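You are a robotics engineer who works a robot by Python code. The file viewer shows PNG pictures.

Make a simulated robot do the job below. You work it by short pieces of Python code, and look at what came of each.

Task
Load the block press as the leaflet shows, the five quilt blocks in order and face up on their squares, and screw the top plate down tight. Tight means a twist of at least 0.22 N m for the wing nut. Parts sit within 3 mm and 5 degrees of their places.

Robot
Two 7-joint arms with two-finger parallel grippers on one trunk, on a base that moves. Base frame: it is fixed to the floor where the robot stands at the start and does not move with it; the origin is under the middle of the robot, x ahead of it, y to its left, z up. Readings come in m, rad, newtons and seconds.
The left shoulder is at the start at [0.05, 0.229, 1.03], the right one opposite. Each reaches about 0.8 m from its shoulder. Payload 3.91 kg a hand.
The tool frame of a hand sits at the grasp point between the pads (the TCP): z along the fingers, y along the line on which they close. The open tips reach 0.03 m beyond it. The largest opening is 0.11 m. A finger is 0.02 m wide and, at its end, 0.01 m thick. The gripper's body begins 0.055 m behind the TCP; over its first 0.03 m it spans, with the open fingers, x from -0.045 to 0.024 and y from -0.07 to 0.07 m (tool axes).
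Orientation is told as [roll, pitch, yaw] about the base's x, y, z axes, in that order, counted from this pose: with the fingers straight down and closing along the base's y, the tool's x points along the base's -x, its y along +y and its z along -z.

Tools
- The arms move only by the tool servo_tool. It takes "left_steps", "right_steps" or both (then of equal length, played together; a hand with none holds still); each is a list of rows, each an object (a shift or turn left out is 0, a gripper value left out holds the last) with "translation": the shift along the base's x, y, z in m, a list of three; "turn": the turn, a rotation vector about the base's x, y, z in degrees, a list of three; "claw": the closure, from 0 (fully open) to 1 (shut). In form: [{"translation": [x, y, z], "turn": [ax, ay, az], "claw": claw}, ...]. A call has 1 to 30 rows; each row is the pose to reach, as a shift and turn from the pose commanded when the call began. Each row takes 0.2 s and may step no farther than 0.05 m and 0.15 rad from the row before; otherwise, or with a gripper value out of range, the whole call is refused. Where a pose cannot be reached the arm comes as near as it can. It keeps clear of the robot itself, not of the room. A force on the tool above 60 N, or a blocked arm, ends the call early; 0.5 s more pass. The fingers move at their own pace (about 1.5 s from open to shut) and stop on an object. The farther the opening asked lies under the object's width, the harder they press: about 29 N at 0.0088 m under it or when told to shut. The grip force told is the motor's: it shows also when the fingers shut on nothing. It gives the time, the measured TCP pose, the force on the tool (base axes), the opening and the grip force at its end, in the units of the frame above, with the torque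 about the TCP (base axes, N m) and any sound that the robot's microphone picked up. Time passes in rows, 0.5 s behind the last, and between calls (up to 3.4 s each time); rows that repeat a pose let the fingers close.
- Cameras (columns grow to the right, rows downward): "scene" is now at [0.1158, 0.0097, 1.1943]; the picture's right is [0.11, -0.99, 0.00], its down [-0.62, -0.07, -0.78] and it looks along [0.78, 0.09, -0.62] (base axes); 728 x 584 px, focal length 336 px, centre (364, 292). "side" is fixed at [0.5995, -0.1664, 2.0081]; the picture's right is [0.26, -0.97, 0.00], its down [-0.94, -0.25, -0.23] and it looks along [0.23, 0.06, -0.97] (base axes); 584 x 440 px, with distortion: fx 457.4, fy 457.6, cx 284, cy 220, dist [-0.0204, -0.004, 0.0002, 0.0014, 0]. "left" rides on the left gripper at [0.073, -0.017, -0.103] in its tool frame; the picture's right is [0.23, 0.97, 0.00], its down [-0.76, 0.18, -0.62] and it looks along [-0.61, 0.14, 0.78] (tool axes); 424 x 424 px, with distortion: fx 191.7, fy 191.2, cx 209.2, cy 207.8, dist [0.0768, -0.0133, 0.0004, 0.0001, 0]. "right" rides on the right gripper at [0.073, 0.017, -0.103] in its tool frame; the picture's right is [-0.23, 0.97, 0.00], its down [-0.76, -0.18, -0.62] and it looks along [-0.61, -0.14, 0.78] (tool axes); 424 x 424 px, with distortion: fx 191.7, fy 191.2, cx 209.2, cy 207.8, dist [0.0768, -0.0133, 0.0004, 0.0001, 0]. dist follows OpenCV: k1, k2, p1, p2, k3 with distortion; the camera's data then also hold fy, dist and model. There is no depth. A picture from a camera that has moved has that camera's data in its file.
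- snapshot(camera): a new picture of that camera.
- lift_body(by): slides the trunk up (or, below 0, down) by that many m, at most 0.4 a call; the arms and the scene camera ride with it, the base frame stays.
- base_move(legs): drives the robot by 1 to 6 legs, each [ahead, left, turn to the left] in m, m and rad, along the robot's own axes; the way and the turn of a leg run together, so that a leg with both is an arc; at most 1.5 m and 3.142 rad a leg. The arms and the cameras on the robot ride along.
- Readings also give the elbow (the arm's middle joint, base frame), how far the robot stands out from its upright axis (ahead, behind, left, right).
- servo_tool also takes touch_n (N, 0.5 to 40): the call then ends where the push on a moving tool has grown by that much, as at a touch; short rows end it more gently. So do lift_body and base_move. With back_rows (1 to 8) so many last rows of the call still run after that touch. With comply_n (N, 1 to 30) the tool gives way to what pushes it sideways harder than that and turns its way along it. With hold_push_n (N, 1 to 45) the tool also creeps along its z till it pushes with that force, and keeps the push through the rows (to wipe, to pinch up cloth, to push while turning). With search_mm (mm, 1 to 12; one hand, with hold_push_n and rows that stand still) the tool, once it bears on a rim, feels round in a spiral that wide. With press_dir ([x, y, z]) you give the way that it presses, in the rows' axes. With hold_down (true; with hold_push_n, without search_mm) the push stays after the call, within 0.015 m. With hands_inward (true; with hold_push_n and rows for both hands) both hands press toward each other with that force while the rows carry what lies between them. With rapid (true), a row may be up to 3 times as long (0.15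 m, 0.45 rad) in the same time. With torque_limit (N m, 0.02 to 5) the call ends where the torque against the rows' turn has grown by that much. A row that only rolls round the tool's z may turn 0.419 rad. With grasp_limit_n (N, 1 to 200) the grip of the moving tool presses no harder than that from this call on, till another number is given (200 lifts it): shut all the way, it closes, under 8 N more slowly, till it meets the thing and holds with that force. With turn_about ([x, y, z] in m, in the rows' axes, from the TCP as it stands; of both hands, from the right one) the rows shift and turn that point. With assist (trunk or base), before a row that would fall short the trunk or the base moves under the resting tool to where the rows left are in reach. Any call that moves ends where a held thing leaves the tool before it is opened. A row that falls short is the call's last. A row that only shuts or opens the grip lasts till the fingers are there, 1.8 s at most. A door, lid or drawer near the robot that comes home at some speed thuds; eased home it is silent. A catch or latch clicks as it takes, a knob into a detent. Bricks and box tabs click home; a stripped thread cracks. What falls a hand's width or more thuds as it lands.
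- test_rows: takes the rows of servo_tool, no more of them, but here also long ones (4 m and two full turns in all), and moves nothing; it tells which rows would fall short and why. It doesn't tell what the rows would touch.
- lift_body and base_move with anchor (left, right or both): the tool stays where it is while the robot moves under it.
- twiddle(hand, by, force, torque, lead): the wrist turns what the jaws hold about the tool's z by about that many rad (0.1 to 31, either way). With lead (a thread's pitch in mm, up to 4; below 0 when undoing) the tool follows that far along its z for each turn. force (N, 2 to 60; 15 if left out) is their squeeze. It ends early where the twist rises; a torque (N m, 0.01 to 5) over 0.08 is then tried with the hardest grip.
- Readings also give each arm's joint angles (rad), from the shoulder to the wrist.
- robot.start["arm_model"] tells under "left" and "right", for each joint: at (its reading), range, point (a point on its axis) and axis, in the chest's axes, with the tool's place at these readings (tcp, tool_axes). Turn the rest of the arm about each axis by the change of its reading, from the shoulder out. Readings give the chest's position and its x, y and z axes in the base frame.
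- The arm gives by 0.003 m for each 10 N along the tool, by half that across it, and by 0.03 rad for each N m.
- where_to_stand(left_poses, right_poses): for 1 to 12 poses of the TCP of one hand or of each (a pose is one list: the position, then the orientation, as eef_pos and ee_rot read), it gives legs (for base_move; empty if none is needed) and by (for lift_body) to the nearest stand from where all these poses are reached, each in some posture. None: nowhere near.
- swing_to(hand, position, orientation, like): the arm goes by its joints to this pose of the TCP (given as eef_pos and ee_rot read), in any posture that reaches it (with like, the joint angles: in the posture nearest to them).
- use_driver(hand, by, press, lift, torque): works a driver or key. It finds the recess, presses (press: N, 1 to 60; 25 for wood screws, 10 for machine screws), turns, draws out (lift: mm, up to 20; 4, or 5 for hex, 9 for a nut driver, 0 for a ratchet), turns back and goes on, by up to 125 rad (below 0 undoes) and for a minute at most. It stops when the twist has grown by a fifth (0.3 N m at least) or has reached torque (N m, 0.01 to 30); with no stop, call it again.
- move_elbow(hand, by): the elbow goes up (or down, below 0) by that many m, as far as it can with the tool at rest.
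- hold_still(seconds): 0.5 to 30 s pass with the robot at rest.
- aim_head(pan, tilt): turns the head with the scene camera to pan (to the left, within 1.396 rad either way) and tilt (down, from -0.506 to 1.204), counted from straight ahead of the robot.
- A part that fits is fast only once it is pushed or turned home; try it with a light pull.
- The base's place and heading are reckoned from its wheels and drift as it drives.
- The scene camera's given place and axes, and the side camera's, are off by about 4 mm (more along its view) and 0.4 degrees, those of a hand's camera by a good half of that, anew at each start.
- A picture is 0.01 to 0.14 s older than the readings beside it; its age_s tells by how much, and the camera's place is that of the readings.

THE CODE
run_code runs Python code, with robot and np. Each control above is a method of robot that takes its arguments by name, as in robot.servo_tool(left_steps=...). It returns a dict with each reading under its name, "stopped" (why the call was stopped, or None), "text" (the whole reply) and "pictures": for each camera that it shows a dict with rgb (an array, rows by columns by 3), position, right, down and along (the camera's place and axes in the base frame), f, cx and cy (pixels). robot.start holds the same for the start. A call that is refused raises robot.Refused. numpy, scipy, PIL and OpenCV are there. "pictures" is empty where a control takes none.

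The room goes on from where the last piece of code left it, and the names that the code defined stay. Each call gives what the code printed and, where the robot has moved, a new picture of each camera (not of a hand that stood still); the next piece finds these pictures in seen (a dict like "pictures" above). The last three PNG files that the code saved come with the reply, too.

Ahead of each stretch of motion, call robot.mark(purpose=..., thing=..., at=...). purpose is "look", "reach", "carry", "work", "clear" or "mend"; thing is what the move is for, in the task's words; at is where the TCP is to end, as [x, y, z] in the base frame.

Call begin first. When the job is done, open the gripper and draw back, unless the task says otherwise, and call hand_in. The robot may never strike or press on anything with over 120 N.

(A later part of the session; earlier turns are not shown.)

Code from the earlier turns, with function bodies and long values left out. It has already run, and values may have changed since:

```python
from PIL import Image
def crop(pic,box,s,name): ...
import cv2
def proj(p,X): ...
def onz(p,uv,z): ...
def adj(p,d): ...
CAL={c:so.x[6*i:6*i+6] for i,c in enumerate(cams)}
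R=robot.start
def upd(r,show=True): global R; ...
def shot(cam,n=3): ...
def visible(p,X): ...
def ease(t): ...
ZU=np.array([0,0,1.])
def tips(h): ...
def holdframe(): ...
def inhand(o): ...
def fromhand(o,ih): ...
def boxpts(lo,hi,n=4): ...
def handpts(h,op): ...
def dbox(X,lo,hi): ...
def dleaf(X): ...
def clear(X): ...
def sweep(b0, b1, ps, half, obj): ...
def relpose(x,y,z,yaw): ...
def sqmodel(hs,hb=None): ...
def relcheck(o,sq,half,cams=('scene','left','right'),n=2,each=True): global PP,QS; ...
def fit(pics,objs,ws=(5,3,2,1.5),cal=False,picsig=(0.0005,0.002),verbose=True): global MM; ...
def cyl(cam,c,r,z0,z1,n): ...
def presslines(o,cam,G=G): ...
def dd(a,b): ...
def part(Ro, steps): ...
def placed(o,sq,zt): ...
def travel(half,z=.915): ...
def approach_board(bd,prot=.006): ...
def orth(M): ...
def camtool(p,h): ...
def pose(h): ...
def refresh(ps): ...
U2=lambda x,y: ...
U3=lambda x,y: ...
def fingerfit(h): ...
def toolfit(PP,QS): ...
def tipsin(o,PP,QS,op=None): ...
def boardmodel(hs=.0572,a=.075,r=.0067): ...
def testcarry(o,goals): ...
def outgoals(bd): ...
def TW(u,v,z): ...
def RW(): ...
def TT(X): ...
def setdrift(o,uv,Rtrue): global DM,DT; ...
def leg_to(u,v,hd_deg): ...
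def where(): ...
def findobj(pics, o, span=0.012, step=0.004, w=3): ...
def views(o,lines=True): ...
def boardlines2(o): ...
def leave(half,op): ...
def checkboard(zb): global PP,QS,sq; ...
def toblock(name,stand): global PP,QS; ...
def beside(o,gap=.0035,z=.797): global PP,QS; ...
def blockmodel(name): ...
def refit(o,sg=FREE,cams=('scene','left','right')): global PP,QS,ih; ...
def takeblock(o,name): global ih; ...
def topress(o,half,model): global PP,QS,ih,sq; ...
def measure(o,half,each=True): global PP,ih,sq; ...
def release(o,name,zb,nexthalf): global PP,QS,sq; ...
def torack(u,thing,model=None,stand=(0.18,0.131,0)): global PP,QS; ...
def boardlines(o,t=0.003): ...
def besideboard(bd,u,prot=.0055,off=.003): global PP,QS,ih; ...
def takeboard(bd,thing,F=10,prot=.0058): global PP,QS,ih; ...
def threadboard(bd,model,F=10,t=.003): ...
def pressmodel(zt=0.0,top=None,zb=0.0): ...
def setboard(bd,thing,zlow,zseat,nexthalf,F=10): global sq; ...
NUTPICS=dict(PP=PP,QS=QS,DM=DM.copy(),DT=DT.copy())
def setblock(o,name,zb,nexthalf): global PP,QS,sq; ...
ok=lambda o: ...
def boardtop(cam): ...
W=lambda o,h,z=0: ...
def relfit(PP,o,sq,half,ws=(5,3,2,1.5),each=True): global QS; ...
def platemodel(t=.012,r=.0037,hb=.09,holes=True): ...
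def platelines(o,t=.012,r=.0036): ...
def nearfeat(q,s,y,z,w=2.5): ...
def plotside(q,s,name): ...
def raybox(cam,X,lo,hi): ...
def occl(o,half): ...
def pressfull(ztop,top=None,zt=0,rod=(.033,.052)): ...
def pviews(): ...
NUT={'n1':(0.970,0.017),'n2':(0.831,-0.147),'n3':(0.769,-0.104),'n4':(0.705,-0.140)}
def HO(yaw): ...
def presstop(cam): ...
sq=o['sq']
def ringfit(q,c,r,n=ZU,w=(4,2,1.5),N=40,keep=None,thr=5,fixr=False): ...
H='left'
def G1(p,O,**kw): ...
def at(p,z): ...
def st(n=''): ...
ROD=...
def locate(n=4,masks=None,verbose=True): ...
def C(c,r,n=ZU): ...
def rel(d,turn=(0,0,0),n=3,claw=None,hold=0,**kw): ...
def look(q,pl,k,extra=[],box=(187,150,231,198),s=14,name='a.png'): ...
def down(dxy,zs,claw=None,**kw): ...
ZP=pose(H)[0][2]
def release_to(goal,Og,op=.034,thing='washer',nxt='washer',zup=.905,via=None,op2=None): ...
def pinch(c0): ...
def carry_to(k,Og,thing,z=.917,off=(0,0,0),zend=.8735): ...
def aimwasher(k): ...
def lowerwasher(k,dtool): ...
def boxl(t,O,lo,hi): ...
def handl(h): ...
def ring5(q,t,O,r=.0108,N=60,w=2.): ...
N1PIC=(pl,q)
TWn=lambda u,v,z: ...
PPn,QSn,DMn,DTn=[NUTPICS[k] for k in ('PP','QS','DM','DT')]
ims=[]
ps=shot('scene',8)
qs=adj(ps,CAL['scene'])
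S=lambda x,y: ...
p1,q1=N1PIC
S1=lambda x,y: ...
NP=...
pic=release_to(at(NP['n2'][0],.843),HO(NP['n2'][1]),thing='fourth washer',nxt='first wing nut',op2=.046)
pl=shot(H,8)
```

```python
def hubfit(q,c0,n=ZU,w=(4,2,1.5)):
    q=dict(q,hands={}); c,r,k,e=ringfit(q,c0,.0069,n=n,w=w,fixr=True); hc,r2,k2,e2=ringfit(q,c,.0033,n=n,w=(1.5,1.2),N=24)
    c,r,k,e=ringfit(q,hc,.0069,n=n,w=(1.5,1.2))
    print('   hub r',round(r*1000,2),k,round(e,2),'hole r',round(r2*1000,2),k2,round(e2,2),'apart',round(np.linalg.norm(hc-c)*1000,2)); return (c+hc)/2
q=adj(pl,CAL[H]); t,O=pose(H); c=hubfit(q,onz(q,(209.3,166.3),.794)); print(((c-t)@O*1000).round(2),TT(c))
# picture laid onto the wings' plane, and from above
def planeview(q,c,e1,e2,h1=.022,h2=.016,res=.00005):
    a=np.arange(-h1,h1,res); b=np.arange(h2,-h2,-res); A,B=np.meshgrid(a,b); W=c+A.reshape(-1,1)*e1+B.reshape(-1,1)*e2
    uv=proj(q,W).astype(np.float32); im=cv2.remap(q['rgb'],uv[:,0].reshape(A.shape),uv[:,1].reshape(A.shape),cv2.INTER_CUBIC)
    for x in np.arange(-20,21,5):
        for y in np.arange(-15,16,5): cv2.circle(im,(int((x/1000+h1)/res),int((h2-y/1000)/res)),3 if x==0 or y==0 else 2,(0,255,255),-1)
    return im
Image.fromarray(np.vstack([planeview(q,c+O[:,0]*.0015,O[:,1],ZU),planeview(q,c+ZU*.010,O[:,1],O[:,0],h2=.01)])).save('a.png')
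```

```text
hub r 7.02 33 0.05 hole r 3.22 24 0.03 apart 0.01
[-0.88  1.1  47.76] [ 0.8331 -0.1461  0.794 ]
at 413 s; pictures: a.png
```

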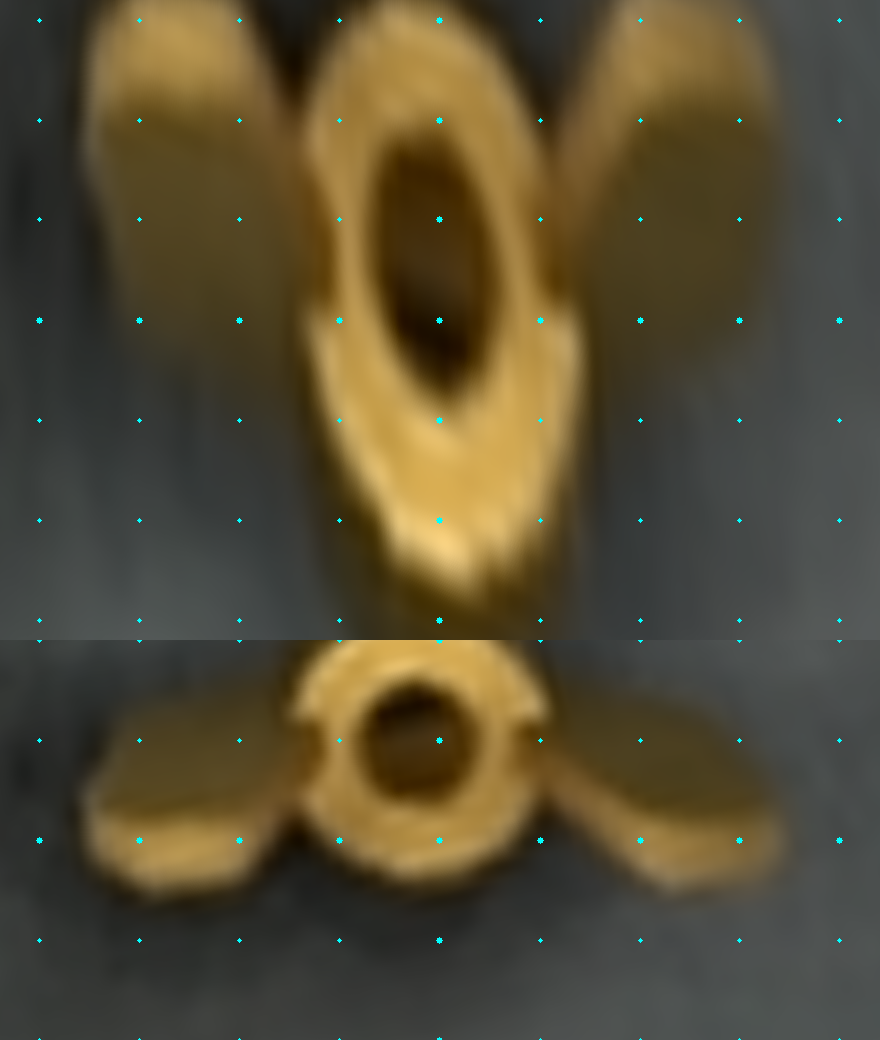

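```python
def grabnut(c,dyaw=0,zt=.8188):
    t,O=pose(H); d=c-(t+O@[0,0,t[2]-c[2]]); d[2]=zt-t[2]
    robot.mark(purpose='reach',thing='wing nut',at=[float(x) for x in at(c,zt)])
    s=[.15,.45,.75,.93,1]
    rows=[dict(translation=[float(d[0]*min(1,2*k)),float(d[1]*min(1,2*k)),float(d[2]*k)],turn=[0,0,float(dyaw*min(1,2*k))]) for k in s]
    upd(robot.servo_tool(left_steps=rows),False); st('down')
    pl=shot(H,4); q=adj(pl,CAL[H]); t,O=pose(H); c2=hubfit(q,t+O@[0,0,t[2]-.794]); print('   nut in tool',((c2-t)@O*1000).round(2))
    return c2
def shutnut(dxy=(0,0),f=20):
    t,O=pose(H); rel(O@np.array([dxy[0],dxy[1],0])/1000,n=1,claw=1.,hold=1,grasp_limit_n=f); st('shut')
    pl=shot(H,8); q=adj(pl,CAL[H]); t,O=pose(H); c2=hubfit(q,t+O@[0,0,t[2]-.794]); print('   nut in tool',((c2-t)@O*1000).round(2))
    return pl,(c2-t)@O
c2=grabnut(c)
t,O=pose(H); e=(c2-t)@O*1000
pg,NT=shutnut((e[0] if abs(e[0])>.4 else 0,0)); crop(pg,(175,145,245,215),12,'a.png')
```

```text
down t 413.8 stop None tcp [ 0.8318 -0.1466  0.8193] rpy [-0.21  0.24  4.3 ] F [0.3, 0.2, 0.4] T [-0.03, 0.0, 0.01] op 0.0456 0.1 []
   hub r 7.0 33 0.05 hole r 3.28 24 0.03 apart 0.07
   nut in tool [-0.3   0.39 25.33]
shut t 415.0 stop None tcp [ 0.8316 -0.1466  0.8192] rpy [-0.2   0.24  4.31] F [1.5, 0.2, -0.1] T [-0.02, 0.0, 0.04] op 0.0341 19.0 []
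   hub r 6.99 33 0.05 hole r 3.27 24 0.05 apart 0.03
   nut in tool [-0.33  0.37 25.23]
at 415 s; pictures: scene, left, side, a.png
```

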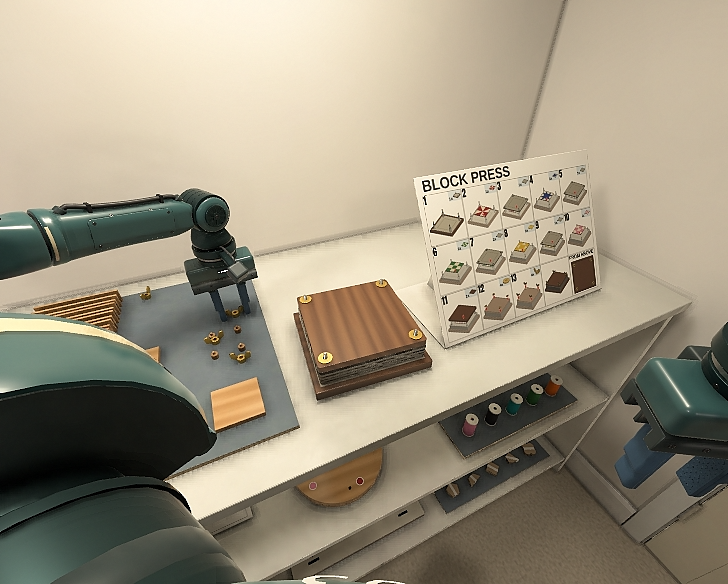

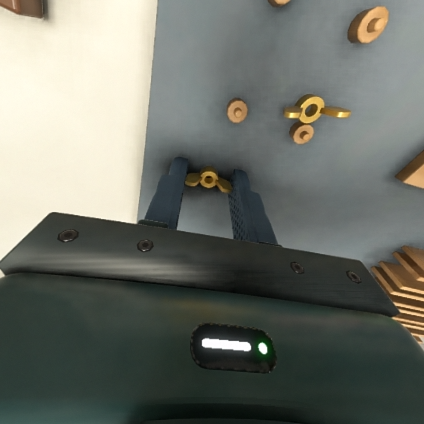

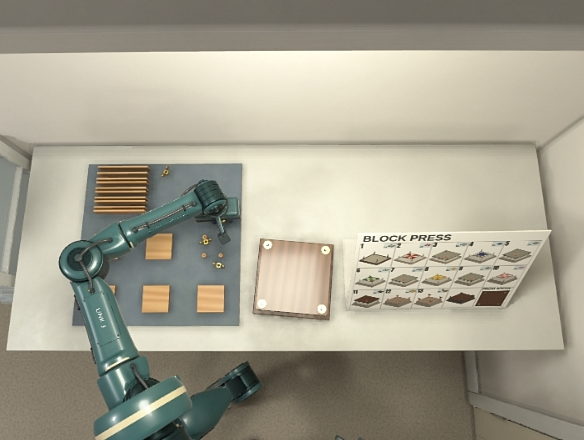

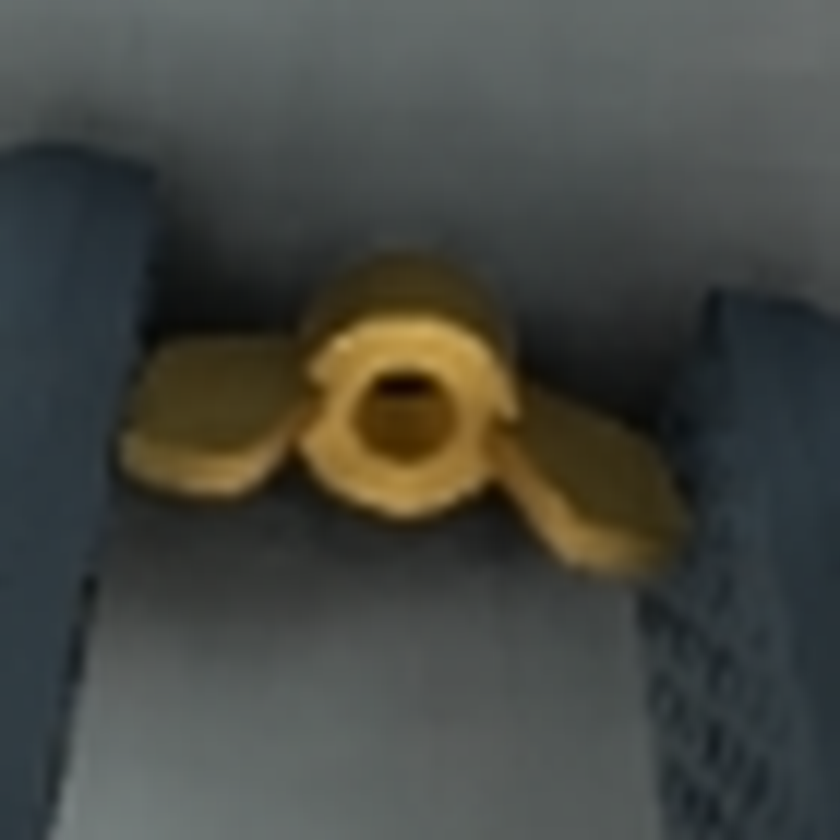

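```python
def presstop2(cam):
    a=pressfull(.042,None,rod=(.047,.053))(cam); b=platemodel(holes=False)(cam-ZU*.042)
    return np.r_[a[0],b[0]+ZU*.042],np.r_[a[1],b[1]],np.r_[a[2],b[2]]
sq['model']=presstop2
nutmask=lambda cam,Y: ~raybox(cam,Y,(-.008,-.019,.012),(.008,.019,.033))
def aimnut(k,zt):
    pl,q,t,Ot=locate(8,masks=nutmask)
    c=hubfit(q,t+Ot@[0,0,zt],n=-Ot[:,2])
    q0=adj(pl,CAL[H]); t0,O0=pose(H)
    w0=onz(q0,proj(q,ROD[k]-ZU*.0114),ZWASH)
    wc,r,n,e=ringfit(dict(q0,hands={}),w0,.0108,w=(3,2,1.5),fixr=True,keep=lambda X:nutmask((q0['position']-t0)@O0,(X-t0)@O0))
    print('nut',((c-t)@Ot*1000).round(2),'rod(fit)',((ROD[k]-t)@Ot*1000).round(2),'washer(reading)',((wc-t0)@O0*1000).round(2),n,round(e,2))
    look(q,pl,k,[C(c,.007),C(c-ZU*.007,.007)],box=(183,135,237,198),s=13)
    return pl,q,t,Ot,c
ZWASH=ZP-.03+.0013
carry_to('bl',HO(70),'first wing nut to back left post',z=.914,zend=.886)
pl,q,t,Ot,c=aimnut('bl',NT[2]); print(R['left_joint angles'],R["left joints allow a turn about the tool's z of"])
```

```text
miss left [-0.4  0.5  1.4] [0.12 0.22 0.12]
hover t 418.7 stop None tcp [ 0.75   -0.2728  0.9154] rpy [ 0.25 -0.02 70.12] F [0.8, 0.2, -0.1] T [-0.02, 0.0, -0.03] op 0.0341 18.3 []
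  fit: l/sq:89@0.13
   tool by picture - by reading [ 0.36 -1.12 -1.04] [-0.02 -0.06  0.08]
   hub r 6.94 28 0.12 hole r 3.3 20 0.05 apart 0.12
nut [-0.25  0.34 25.23] rod(fit) [-0.64 -0.02 60.88] washer(reading) [-0.33 -0.53 70.35] 33 0.05
[1.009, 1.201, -0.759, 1.7, 1.408, -1.871, 2.667] [5.585, -0.349]
at 419 s; pictures: scene, left, side, a.png
```

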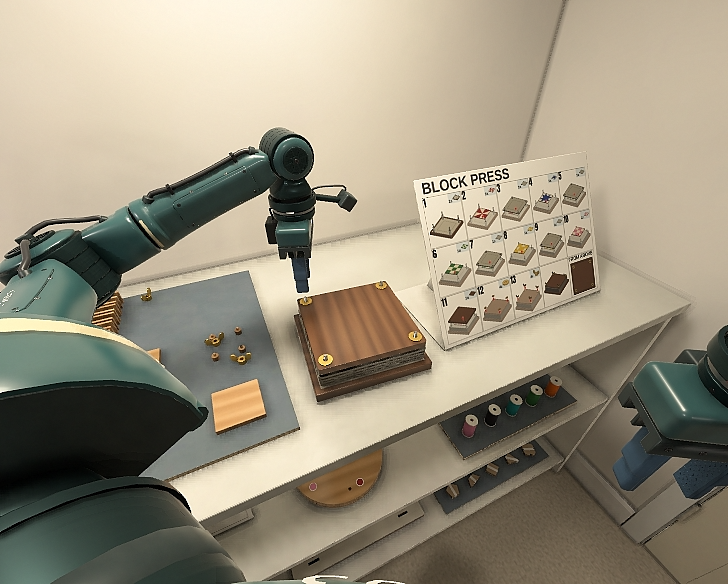

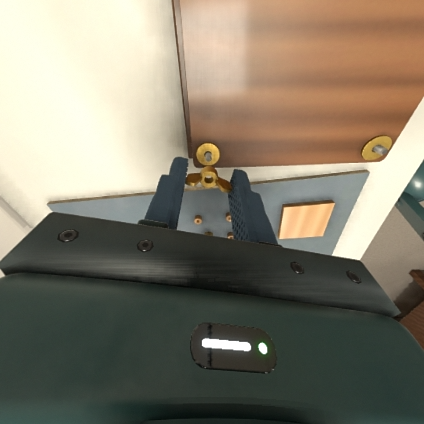

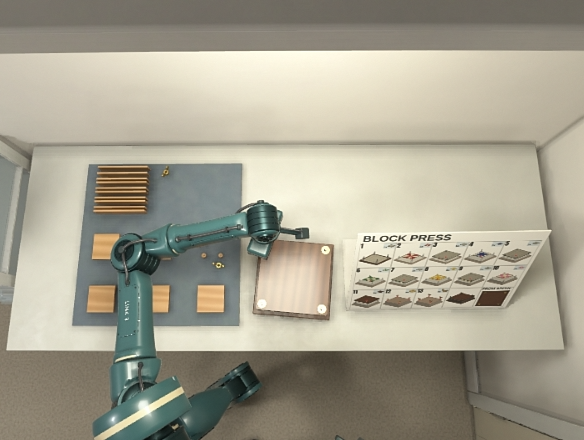

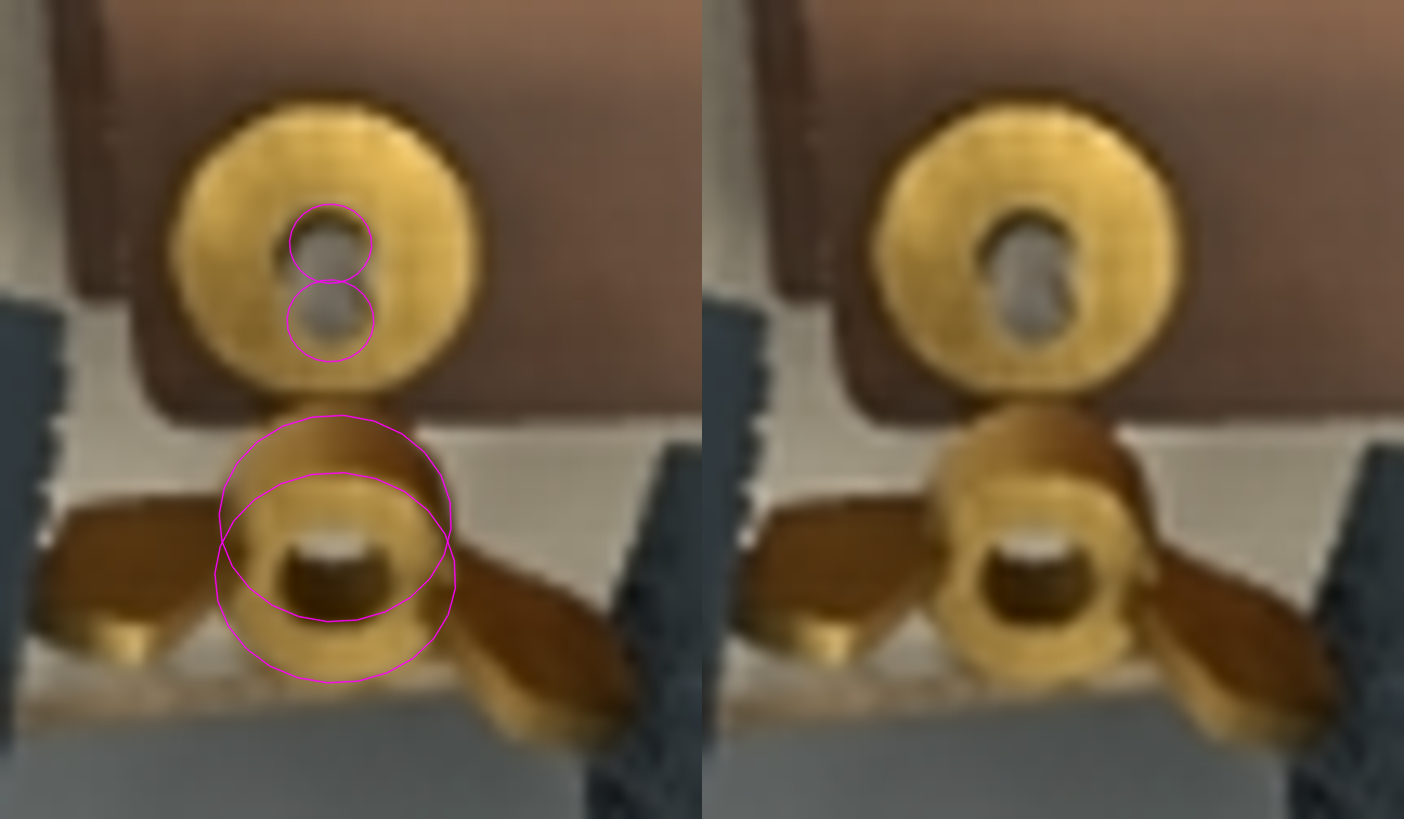

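```python
def lowernut(k,dtool,zt,tn=2):
    t,Ot=pose(H); h=t[2]-(ZP+.011+(zt+.007-.03)); d=Ot@np.array([dtool[0],dtool[1],0])/1000
    zs=np.r_[np.linspace(0,h-.003,7)[1:],h-.003+np.arange(1,13)*.001]
    rows=[dict(translation=[float(d[0]*min(1,(i+1)/4)),float(d[1]*min(1,(i+1)/4)),-float(z)]) for i,z in enumerate(zs)]
    upd(robot.servo_tool(left_steps=rows,touch_n=tn),False); st('down'); print('nut base above plate',round((pose(H)[0][2]-ZP-(zt+.007-.03))*1000,1))
    return seenut(k,zt)
def seenut(k,zt,name='a.png'):
    pl,q,t,Ot=locate(8,masks=nutmask); c=hubfit(q,t+Ot@[0,0,zt],n=-Ot[:,2])
    print('nut',((c-t)@Ot*1000).round(2),'rod(fit)',((ROD[k]-t)@Ot*1000).round(2))
    look(q,pl,k,[C(c,.007),C(c-ZU*.007,.007)],box=(183,150,237,200),s=13,name=name); return pl
pl=lowernut('bl',(0.3,-0.45),NT[2])
```

```text
down t 421.4 stop stopped in row 11 (left hand): the force on the tool changed by as much as was asked; the commanded pose now lies on the row's line, as far along as the tool got tcp [ 0.7506 -0.2736  0.8863] rpy [ 0.18 -0.05 70.15] F [0.3, 0.6, 0.6] T [0.04, 0.02, -0.04] op 0.0341 17.9 []
nut base above plate 10.3
  fit: l/sq:43@0.19
   tool by picture - by reading [ 1.24  1.08 -3.46] [-0.01 -0.01 -0.02]
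   hub r 6.89 31 0.08 hole r 3.28 24 0.05 apart 0.1
nut [-0.26  0.32 25.23] rod(fit) [ 1.17  0.95 29.38]
at 421 s; pictures: scene, left, side, a.png
```

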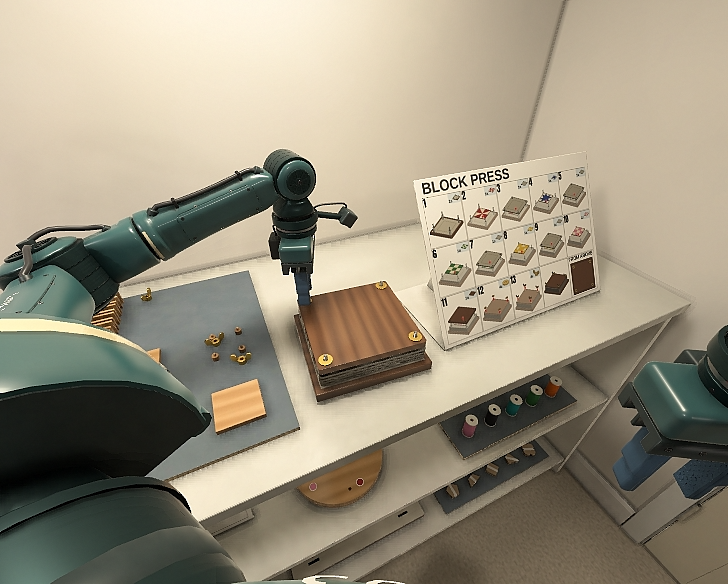

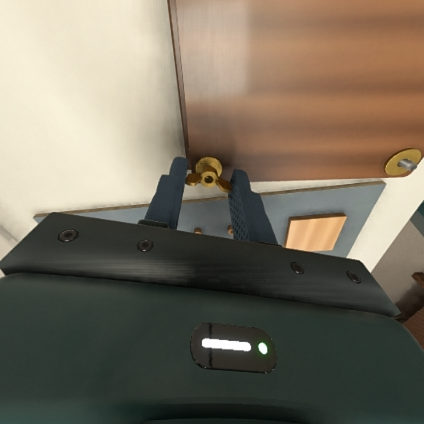

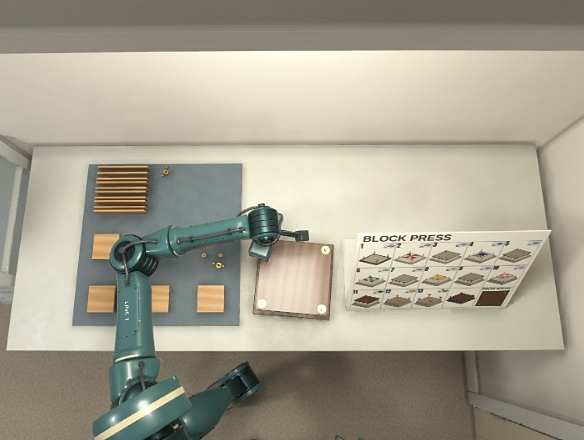

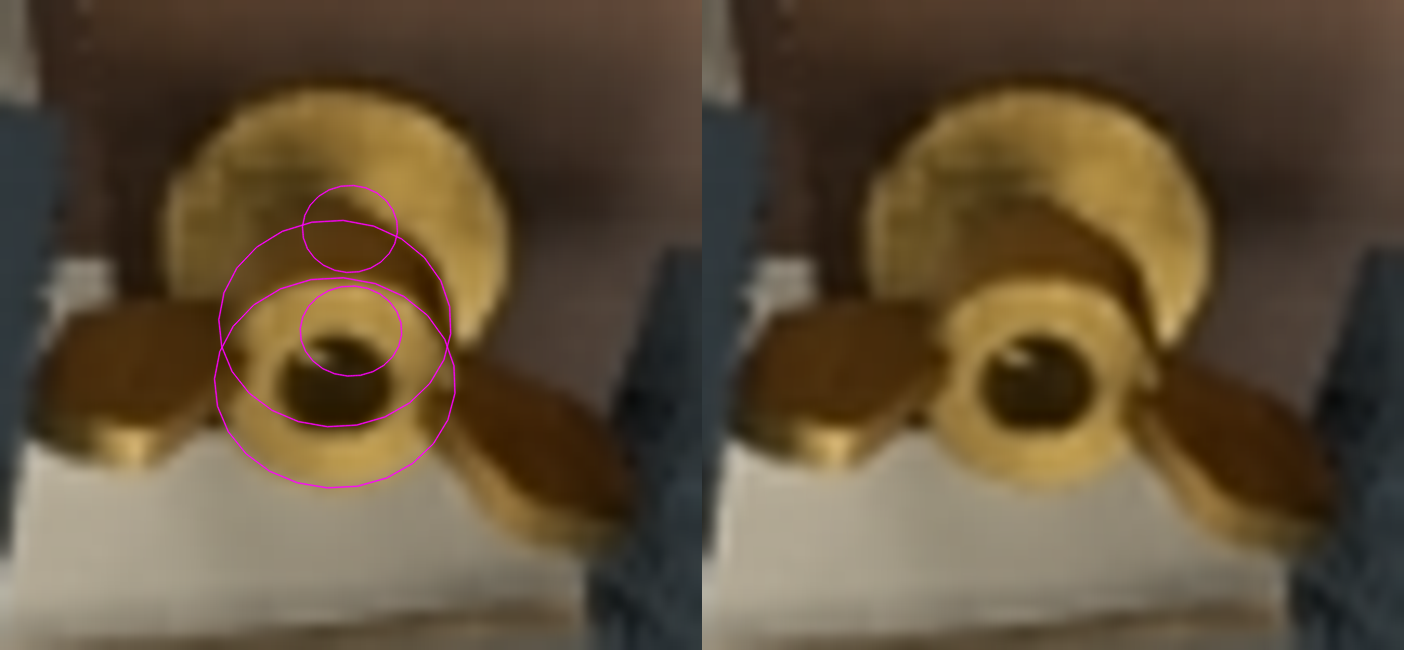

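```python
def roll(deg,n,dz=0,dxy=(0,0),base=0,z0=0,claw=None):
    s=np.arange(1,n+1)/n
    return [dict(translation=[float(dxy[0]),float(dxy[1]),float(z0+dz*k)],turn=[0,0,float(base+deg*k)],**({} if claw is None else {'claw':claw})) for k in s]
robot.mark(purpose='work',thing='first wing nut: start and run down',at=[float(x) for x in at(ROD['bl'],.877)])
upd(robot.servo_tool(left_steps=roll(-150,9),hold_push_n=3,torque_limit=.12),False); st('turn')
pl=seenut('bl',NT[2])
```

```text
turn t 423.7 stop None tcp [ 0.752  -0.2728  0.8812] rpy [  0.13  -0.18 -79.9 ] F [0.9, -0.3, 2.8] T [0.0, 0.03, 0.03] op 0.0341 18.3 []
  fit: l/sq:37@0.31
   tool by picture - by reading [-0.81 -1.4  -0.91] [-0.06 -0.02 -0.08]
   hub r 6.9 36 0.06 hole r 3.23 24 0.04 apart 0.04
nut [-0.1   0.34 25.23] rod(fit) [ 1.2  -0.67 26.78]
at 424 s; pictures: scene, left, side, a.png
```

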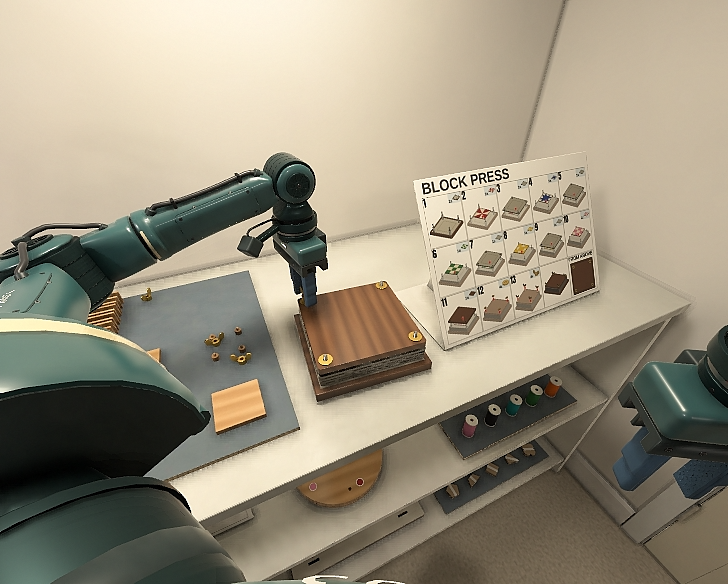

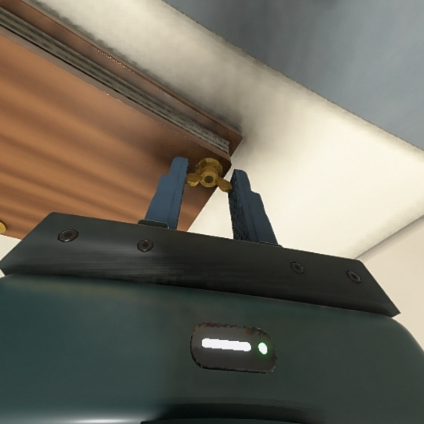

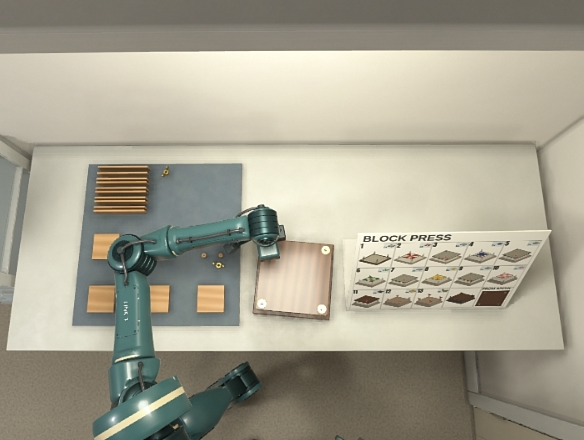

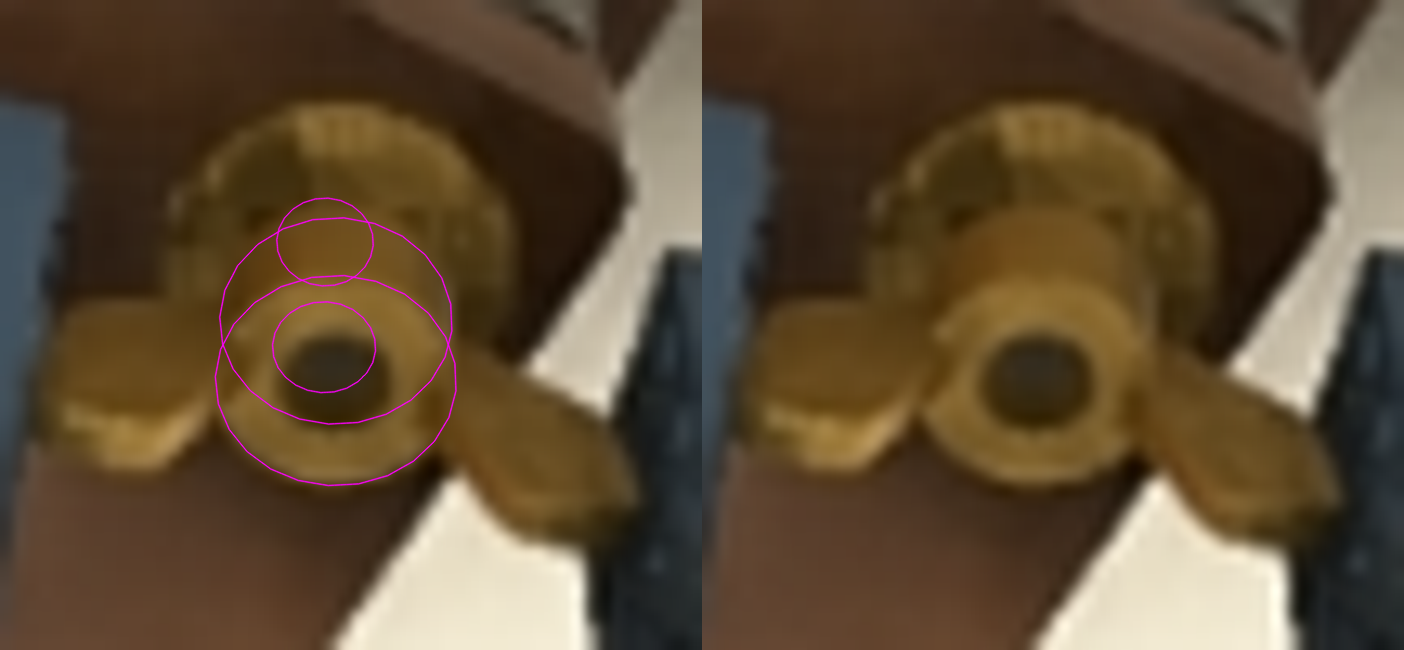

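```python
upd(robot.servo_tool(left_steps=roll(-150,8),hold_push_n=3,torque_limit=.12),False); st('turn'); print(R['left_eef_pos'],R['left_joint angles'])
pl=seenut('bl',NT[2]); ps=shot('scene',6); crop(ps,(280,265,335,320),14,'b.png')
```

```text
turn t 425.7 stop None tcp [ 0.7517 -0.2727  0.8822] rpy [  0.14   0.02 129.75] F [0.6, 1.8, 2.9] T [0.1, -0.05, -0.02] op 0.0341 18.5 []
[0.7764, -0.1141, 0.8808] [0.99, 1.229, -0.855, 1.703, 1.407, -1.752, -2.578]
  fit: l/sq:44@0.41
   tool by picture - by reading [-0.51 -0.27 -1.49] [ 0.03 -0.05  0.08]
   hub r 6.81 33 0.07 hole r 3.26 24 0.05 apart 0.09
nut [-0.17  0.28 25.23] rod(fit) [-0.27  0.68 27.24]
at 426 s; pictures: scene, left, side, a.png, b.png
```

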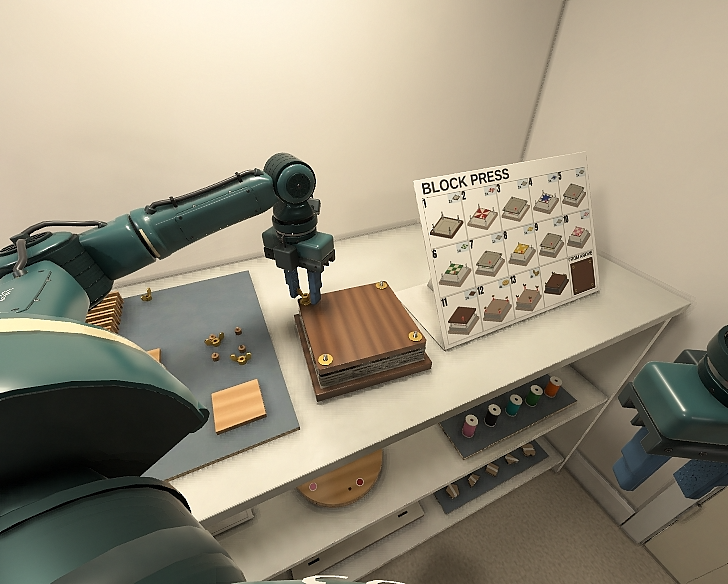

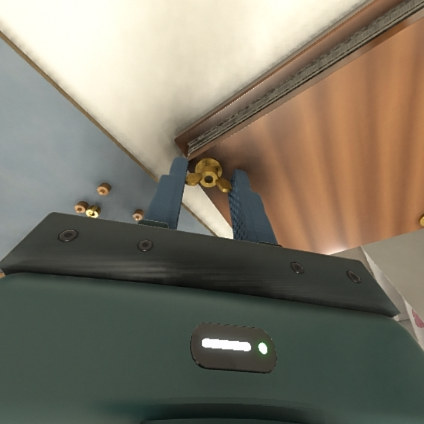

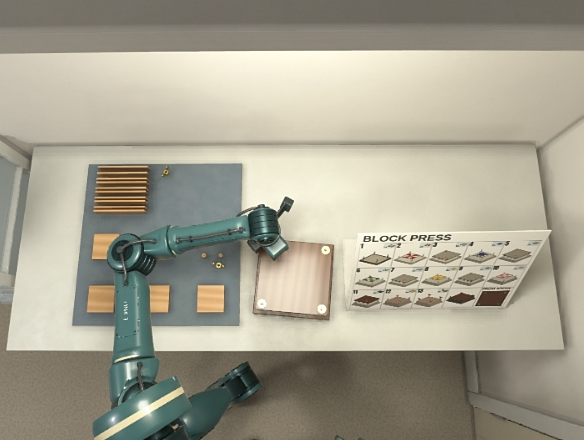

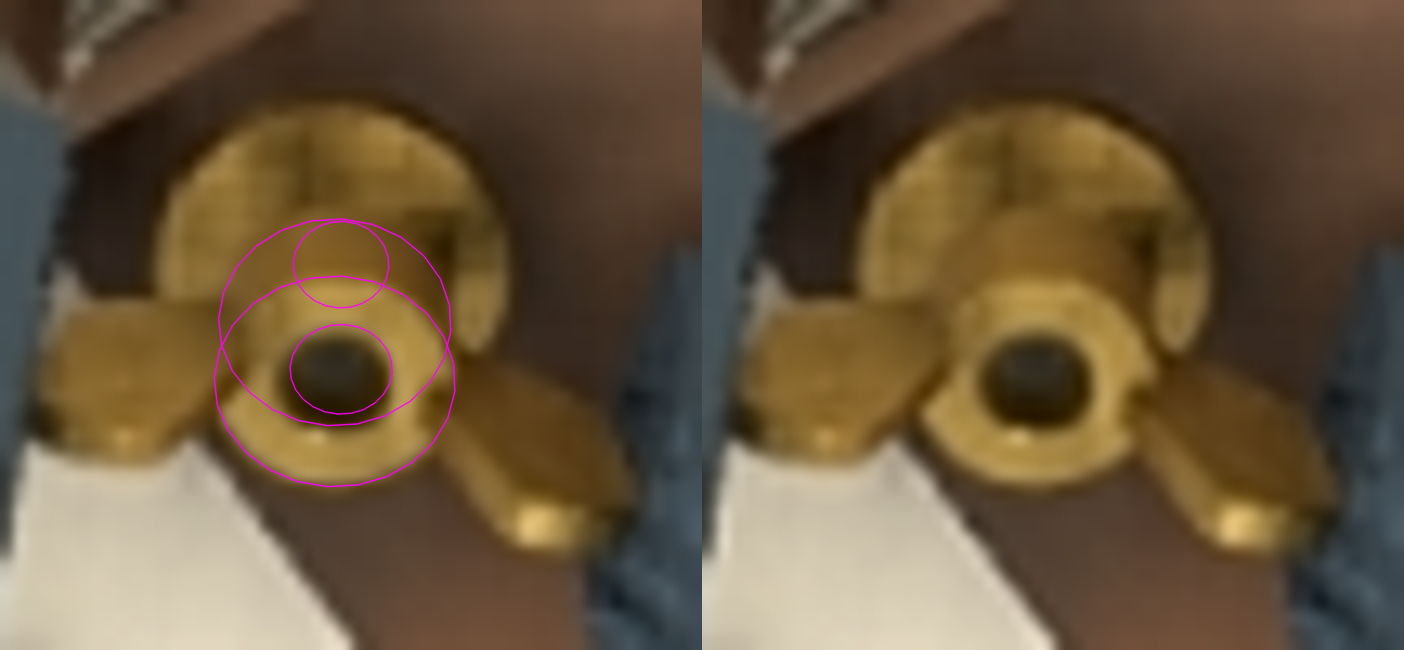

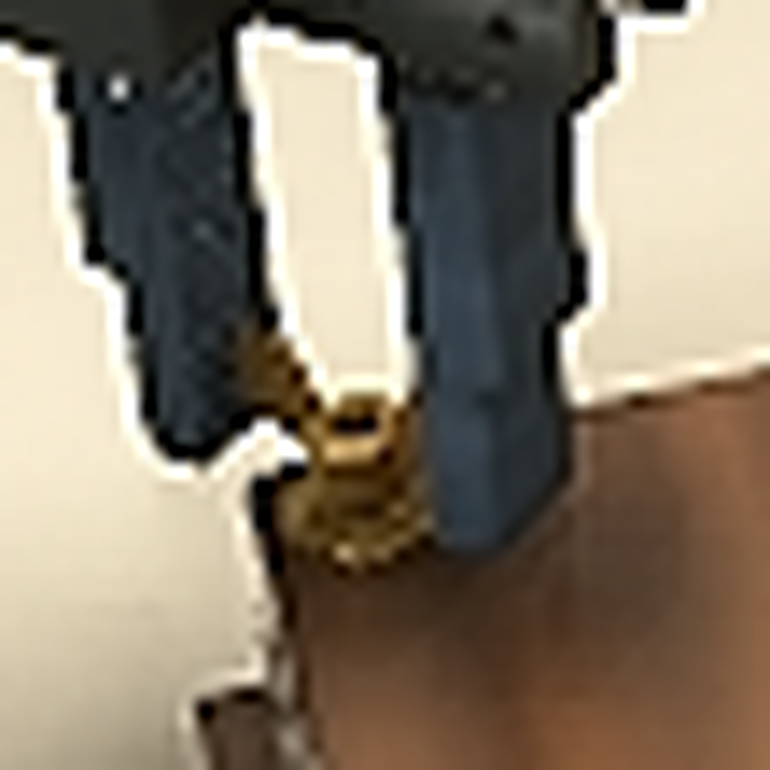

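```python
def gap(zt=None,n=4):
    """hub top and washer top along the post, in the tool frame (mm)"""
    pl=shot(H,n); q=dict(adj(pl,CAL[H]),hands={}); t,O=pose(H); nz=-O[:,2]
    zh=gap.zh if zt is None else zt; zw=t[2]-ZWASH
    c=t+O@[-.0002,.0003,zh]; c,r,k,e=ringfit(q,c,.0033,n=nz,w=(2.5,1.5,1.2),N=24,fixr=True); c,r,k,e=ringfit(q,c,.0069,n=nz,w=(1.5,1.2),fixr=True)
    w,r2,k2,e2=ringfit(q,t+O@[0,.0003,zw],.0108,n=nz,w=(2.5,1.5,1.2),N=60,fixr=True,keep=lambda X:((X-t)@O)[:,0]>.001)
    a=(c-t)@O; b=(w-t)@O; cam=(q['position']-t)@O
    f=lambda p: cam[2]+(p[2]-cam[2])*(cam[0]+.0002)/(cam[0]-p[0])
    zh,zw=f(a),f(b); gap.zh=zh
    print(f'   hub z {zh*1000:.2f} y {a[1]*1000:.2f} ({k},{e:.2f})  washer z {zw*1000:.2f} y {b[1]*1000:.2f} ({k2},{e2:.2f})  gap {(zw-zh)*1000-7:.2f}')
    return (zw-zh)*1000-7,pl
gap.zh=NT[2]
def regrip(back=180,f=12,dxyz=(0,0,0),op=.043):
    n=int(np.ceil(back/23.5))
    rows=[{'claw':1-op/.11}]+roll(back,n,dz=dxyz[2],dxy=dxyz[:2]); last=dict(rows[-1]); last['claw']=1.
    upd(robot.servo_tool(left_steps=rows+[last],grasp_limit_n=f),False)
def turn(deg=-180,n=8,dz=-.0005,tl=.08,**kw):
    upd(robot.servo_tool(left_steps=roll(deg,n,dz=dz),torque_limit=tl,**kw),False)
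g,_=gap()
for i in range(2):
    regrip(); st('regrip'); turn(); st('turn'); g,pl=gap()
    if R['stopped']: break
crop(pl,(183,150,237,200),13,'a.png')
```

```text
hub z 25.23 y 0.28 (33,0.07)  washer z 38.53 y -0.12 (30,0.10)  gap 6.29
regrip t 429.7 stop None tcp [ 0.7522 -0.2735  0.8798] rpy [  0.52  -0.02 -50.07] F [0.3, 1.1, -0.5] T [-0.03, -0.02, -0.03] op 0.0342 11.3 []
turn t 432.1 stop None tcp [ 0.7508 -0.2729  0.8805] rpy [  0.28  -0.23 130.14] F [-1.8, 1.7, 0.4] T [0.01, 0.1, 0.05] op 0.0342 11.9 []
   hub z 25.24 y 0.41 (32,0.08)  washer z 38.13 y -0.16 (30,0.07)  gap 5.89
regrip t 435.5 stop None tcp [ 0.7506 -0.2726  0.8796] rpy [  0.32   0.11 -49.84] F [-2.6, 1.1, 0.0] T [-0.03, 0.01, 0.03] op 0.0339 11.2 []
turn t 437.5 stop None tcp [ 0.7515 -0.2727  0.879 ] rpy [  0.09   0.02 130.26] F [-0.1, 3.3, 0.1] T [0.04, 0.03, 0.04] op 0.0341 10.6 []
   hub z 24.05 y 0.49 (33,0.10)  washer z 36.18 y -0.16 (30,0.05)  gap 5.13
at 438 s; pictures: scene, side, a.png
```

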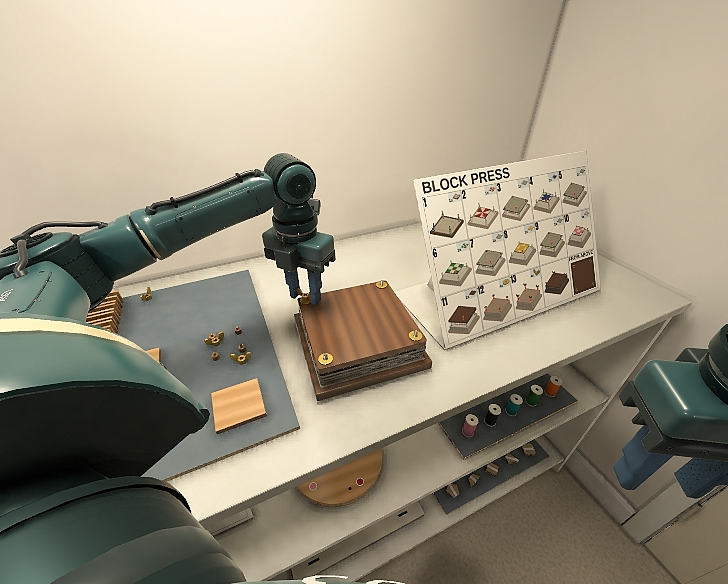

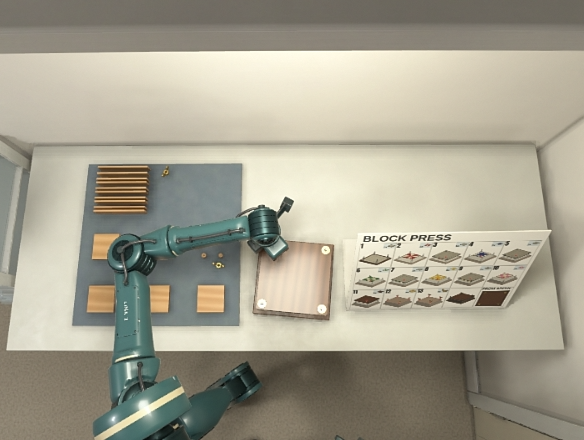

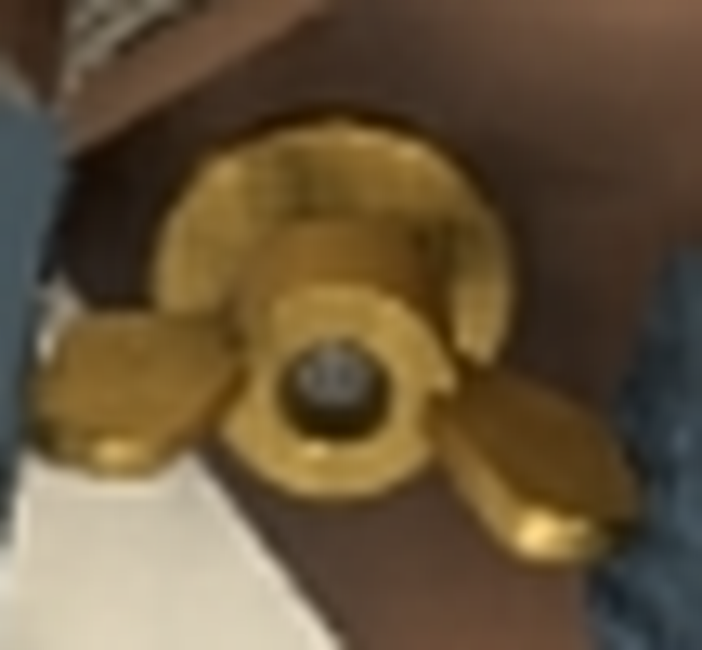

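```python
def rundown(N,first=(0,0),back=180,zlo=.0045,slow=None):
    dxy=np.array(first,float)
    for i in range(N):
        z=pose(H)[0][2]-ZP
        regrip(back,dxyz=(dxy[0],dxy[1],.0005 if z<zlo else 0)); F1=np.array(R[H+'_wrist_force'][:2]); o1=R[H+'_opening']; assert not R['stopped'],R['stopped']
        assert .0325<o1<.0355,o1
        turn(-back,n=int(np.ceil(back/23.5))); F2=np.array(R[H+'_wrist_force'][:2]); st('turn'); g,pl=gap()
        Fm=(F1+F2)/2; dxy=Fm*.00008 if np.linalg.norm(Fm)>1.2 else np.zeros(2)
        if R['stopped'] or R[H+'_wrist_torque'][2]>.1 or (slow and g<slow): break
    crop(pl,(183,150,237,200),13,'a.png'); return g
g=rundown(8,first=(-.00015,.0003))
```

```text
turn t 442.9 stop None tcp [ 0.7504 -0.2731  0.878 ] rpy [  0.29  -0.04 130.1 ] F [-0.5, 0.4, 0.0] T [0.01, -0.01, 0.0] op 0.0341 11.3 []
   hub z 24.44 y 0.24 (34,0.09)  washer z 35.98 y -0.33 (30,0.09)  gap 4.53
turn t 448.7 stop None tcp [ 0.7502 -0.2729  0.878 ] rpy [  0.24  -0.18 130.14] F [-2.2, 1.7, -0.1] T [0.02, 0.01, 0.07] op 0.0344 10.9 []
   hub z 25.50 y 0.24 (33,0.08)  washer z 36.73 y -0.26 (32,0.10)  gap 4.22
turn t 454.5 stop None tcp [ 0.7523 -0.2735  0.8786] rpy [  0.37  -0.04 130.15] F [0.6, -0.4, 0.4] T [0.04, 0.01, 0.04] op 0.0341 11.1 []
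   hub z 24.95 y 0.42 (34,0.10)  washer z 35.80 y -0.27 (30,0.08)  gap 3.84
turn t 460.1 stop None tcp [ 0.7516 -0.2717  0.8787] rpy [  0.47  -0.06 129.81] F [0.3, 0.0, 0.6] T [-0.01, -0.02, 0.02] op 0.0342 10.7 []
   hub z 25.50 y 0.24 (32,0.06)  washer z 35.92 y -0.23 (30,0.06)  gap 3.41
turn t 465.4 stop None tcp [ 0.7519 -0.2731  0.8782] rpy [  0.38   0.26 130.22] F [1.9, -2.0, -0.5] T [0.0, -0.04, 0.06] op 0.034 11.1 []
   hub z 23.99 y 0.32 (33,0.11)  washer z 33.77 y -0.19 (27,0.06)  gap 2.78
turn t 471.2 stop None tcp [ 0.7512 -0.2728  0.8773] rpy [  0.37  -0.24 130.23] F [0.0, 0.2, -0.1] T [0.04, 0.01, 0.01] op 0.0341 11.4 []
   hub z 25.68 y 0.05 (32,0.08)  washer z 34.89 y -0.17 (30,0.06)  gap 2.21
turn t 475.8 stop stopped in row 3 (left hand): the torque grew by the amount asked; the commanded pose is now the measured one tcp [ 0.7511 -0.2734  0.8781] rpy [  0.24   0.13 -97.96] F [-0.3, -0.5, 0.3] T [0.0, 0.0, -0.03] op 0.034 10.8 []
   hub z 26.81 y 0.16 (35,0.09)  washer z 36.29 y 0.20 (27,0.09)  gap 2.48
at 476 s; pictures: scene, left, side, a.png
```

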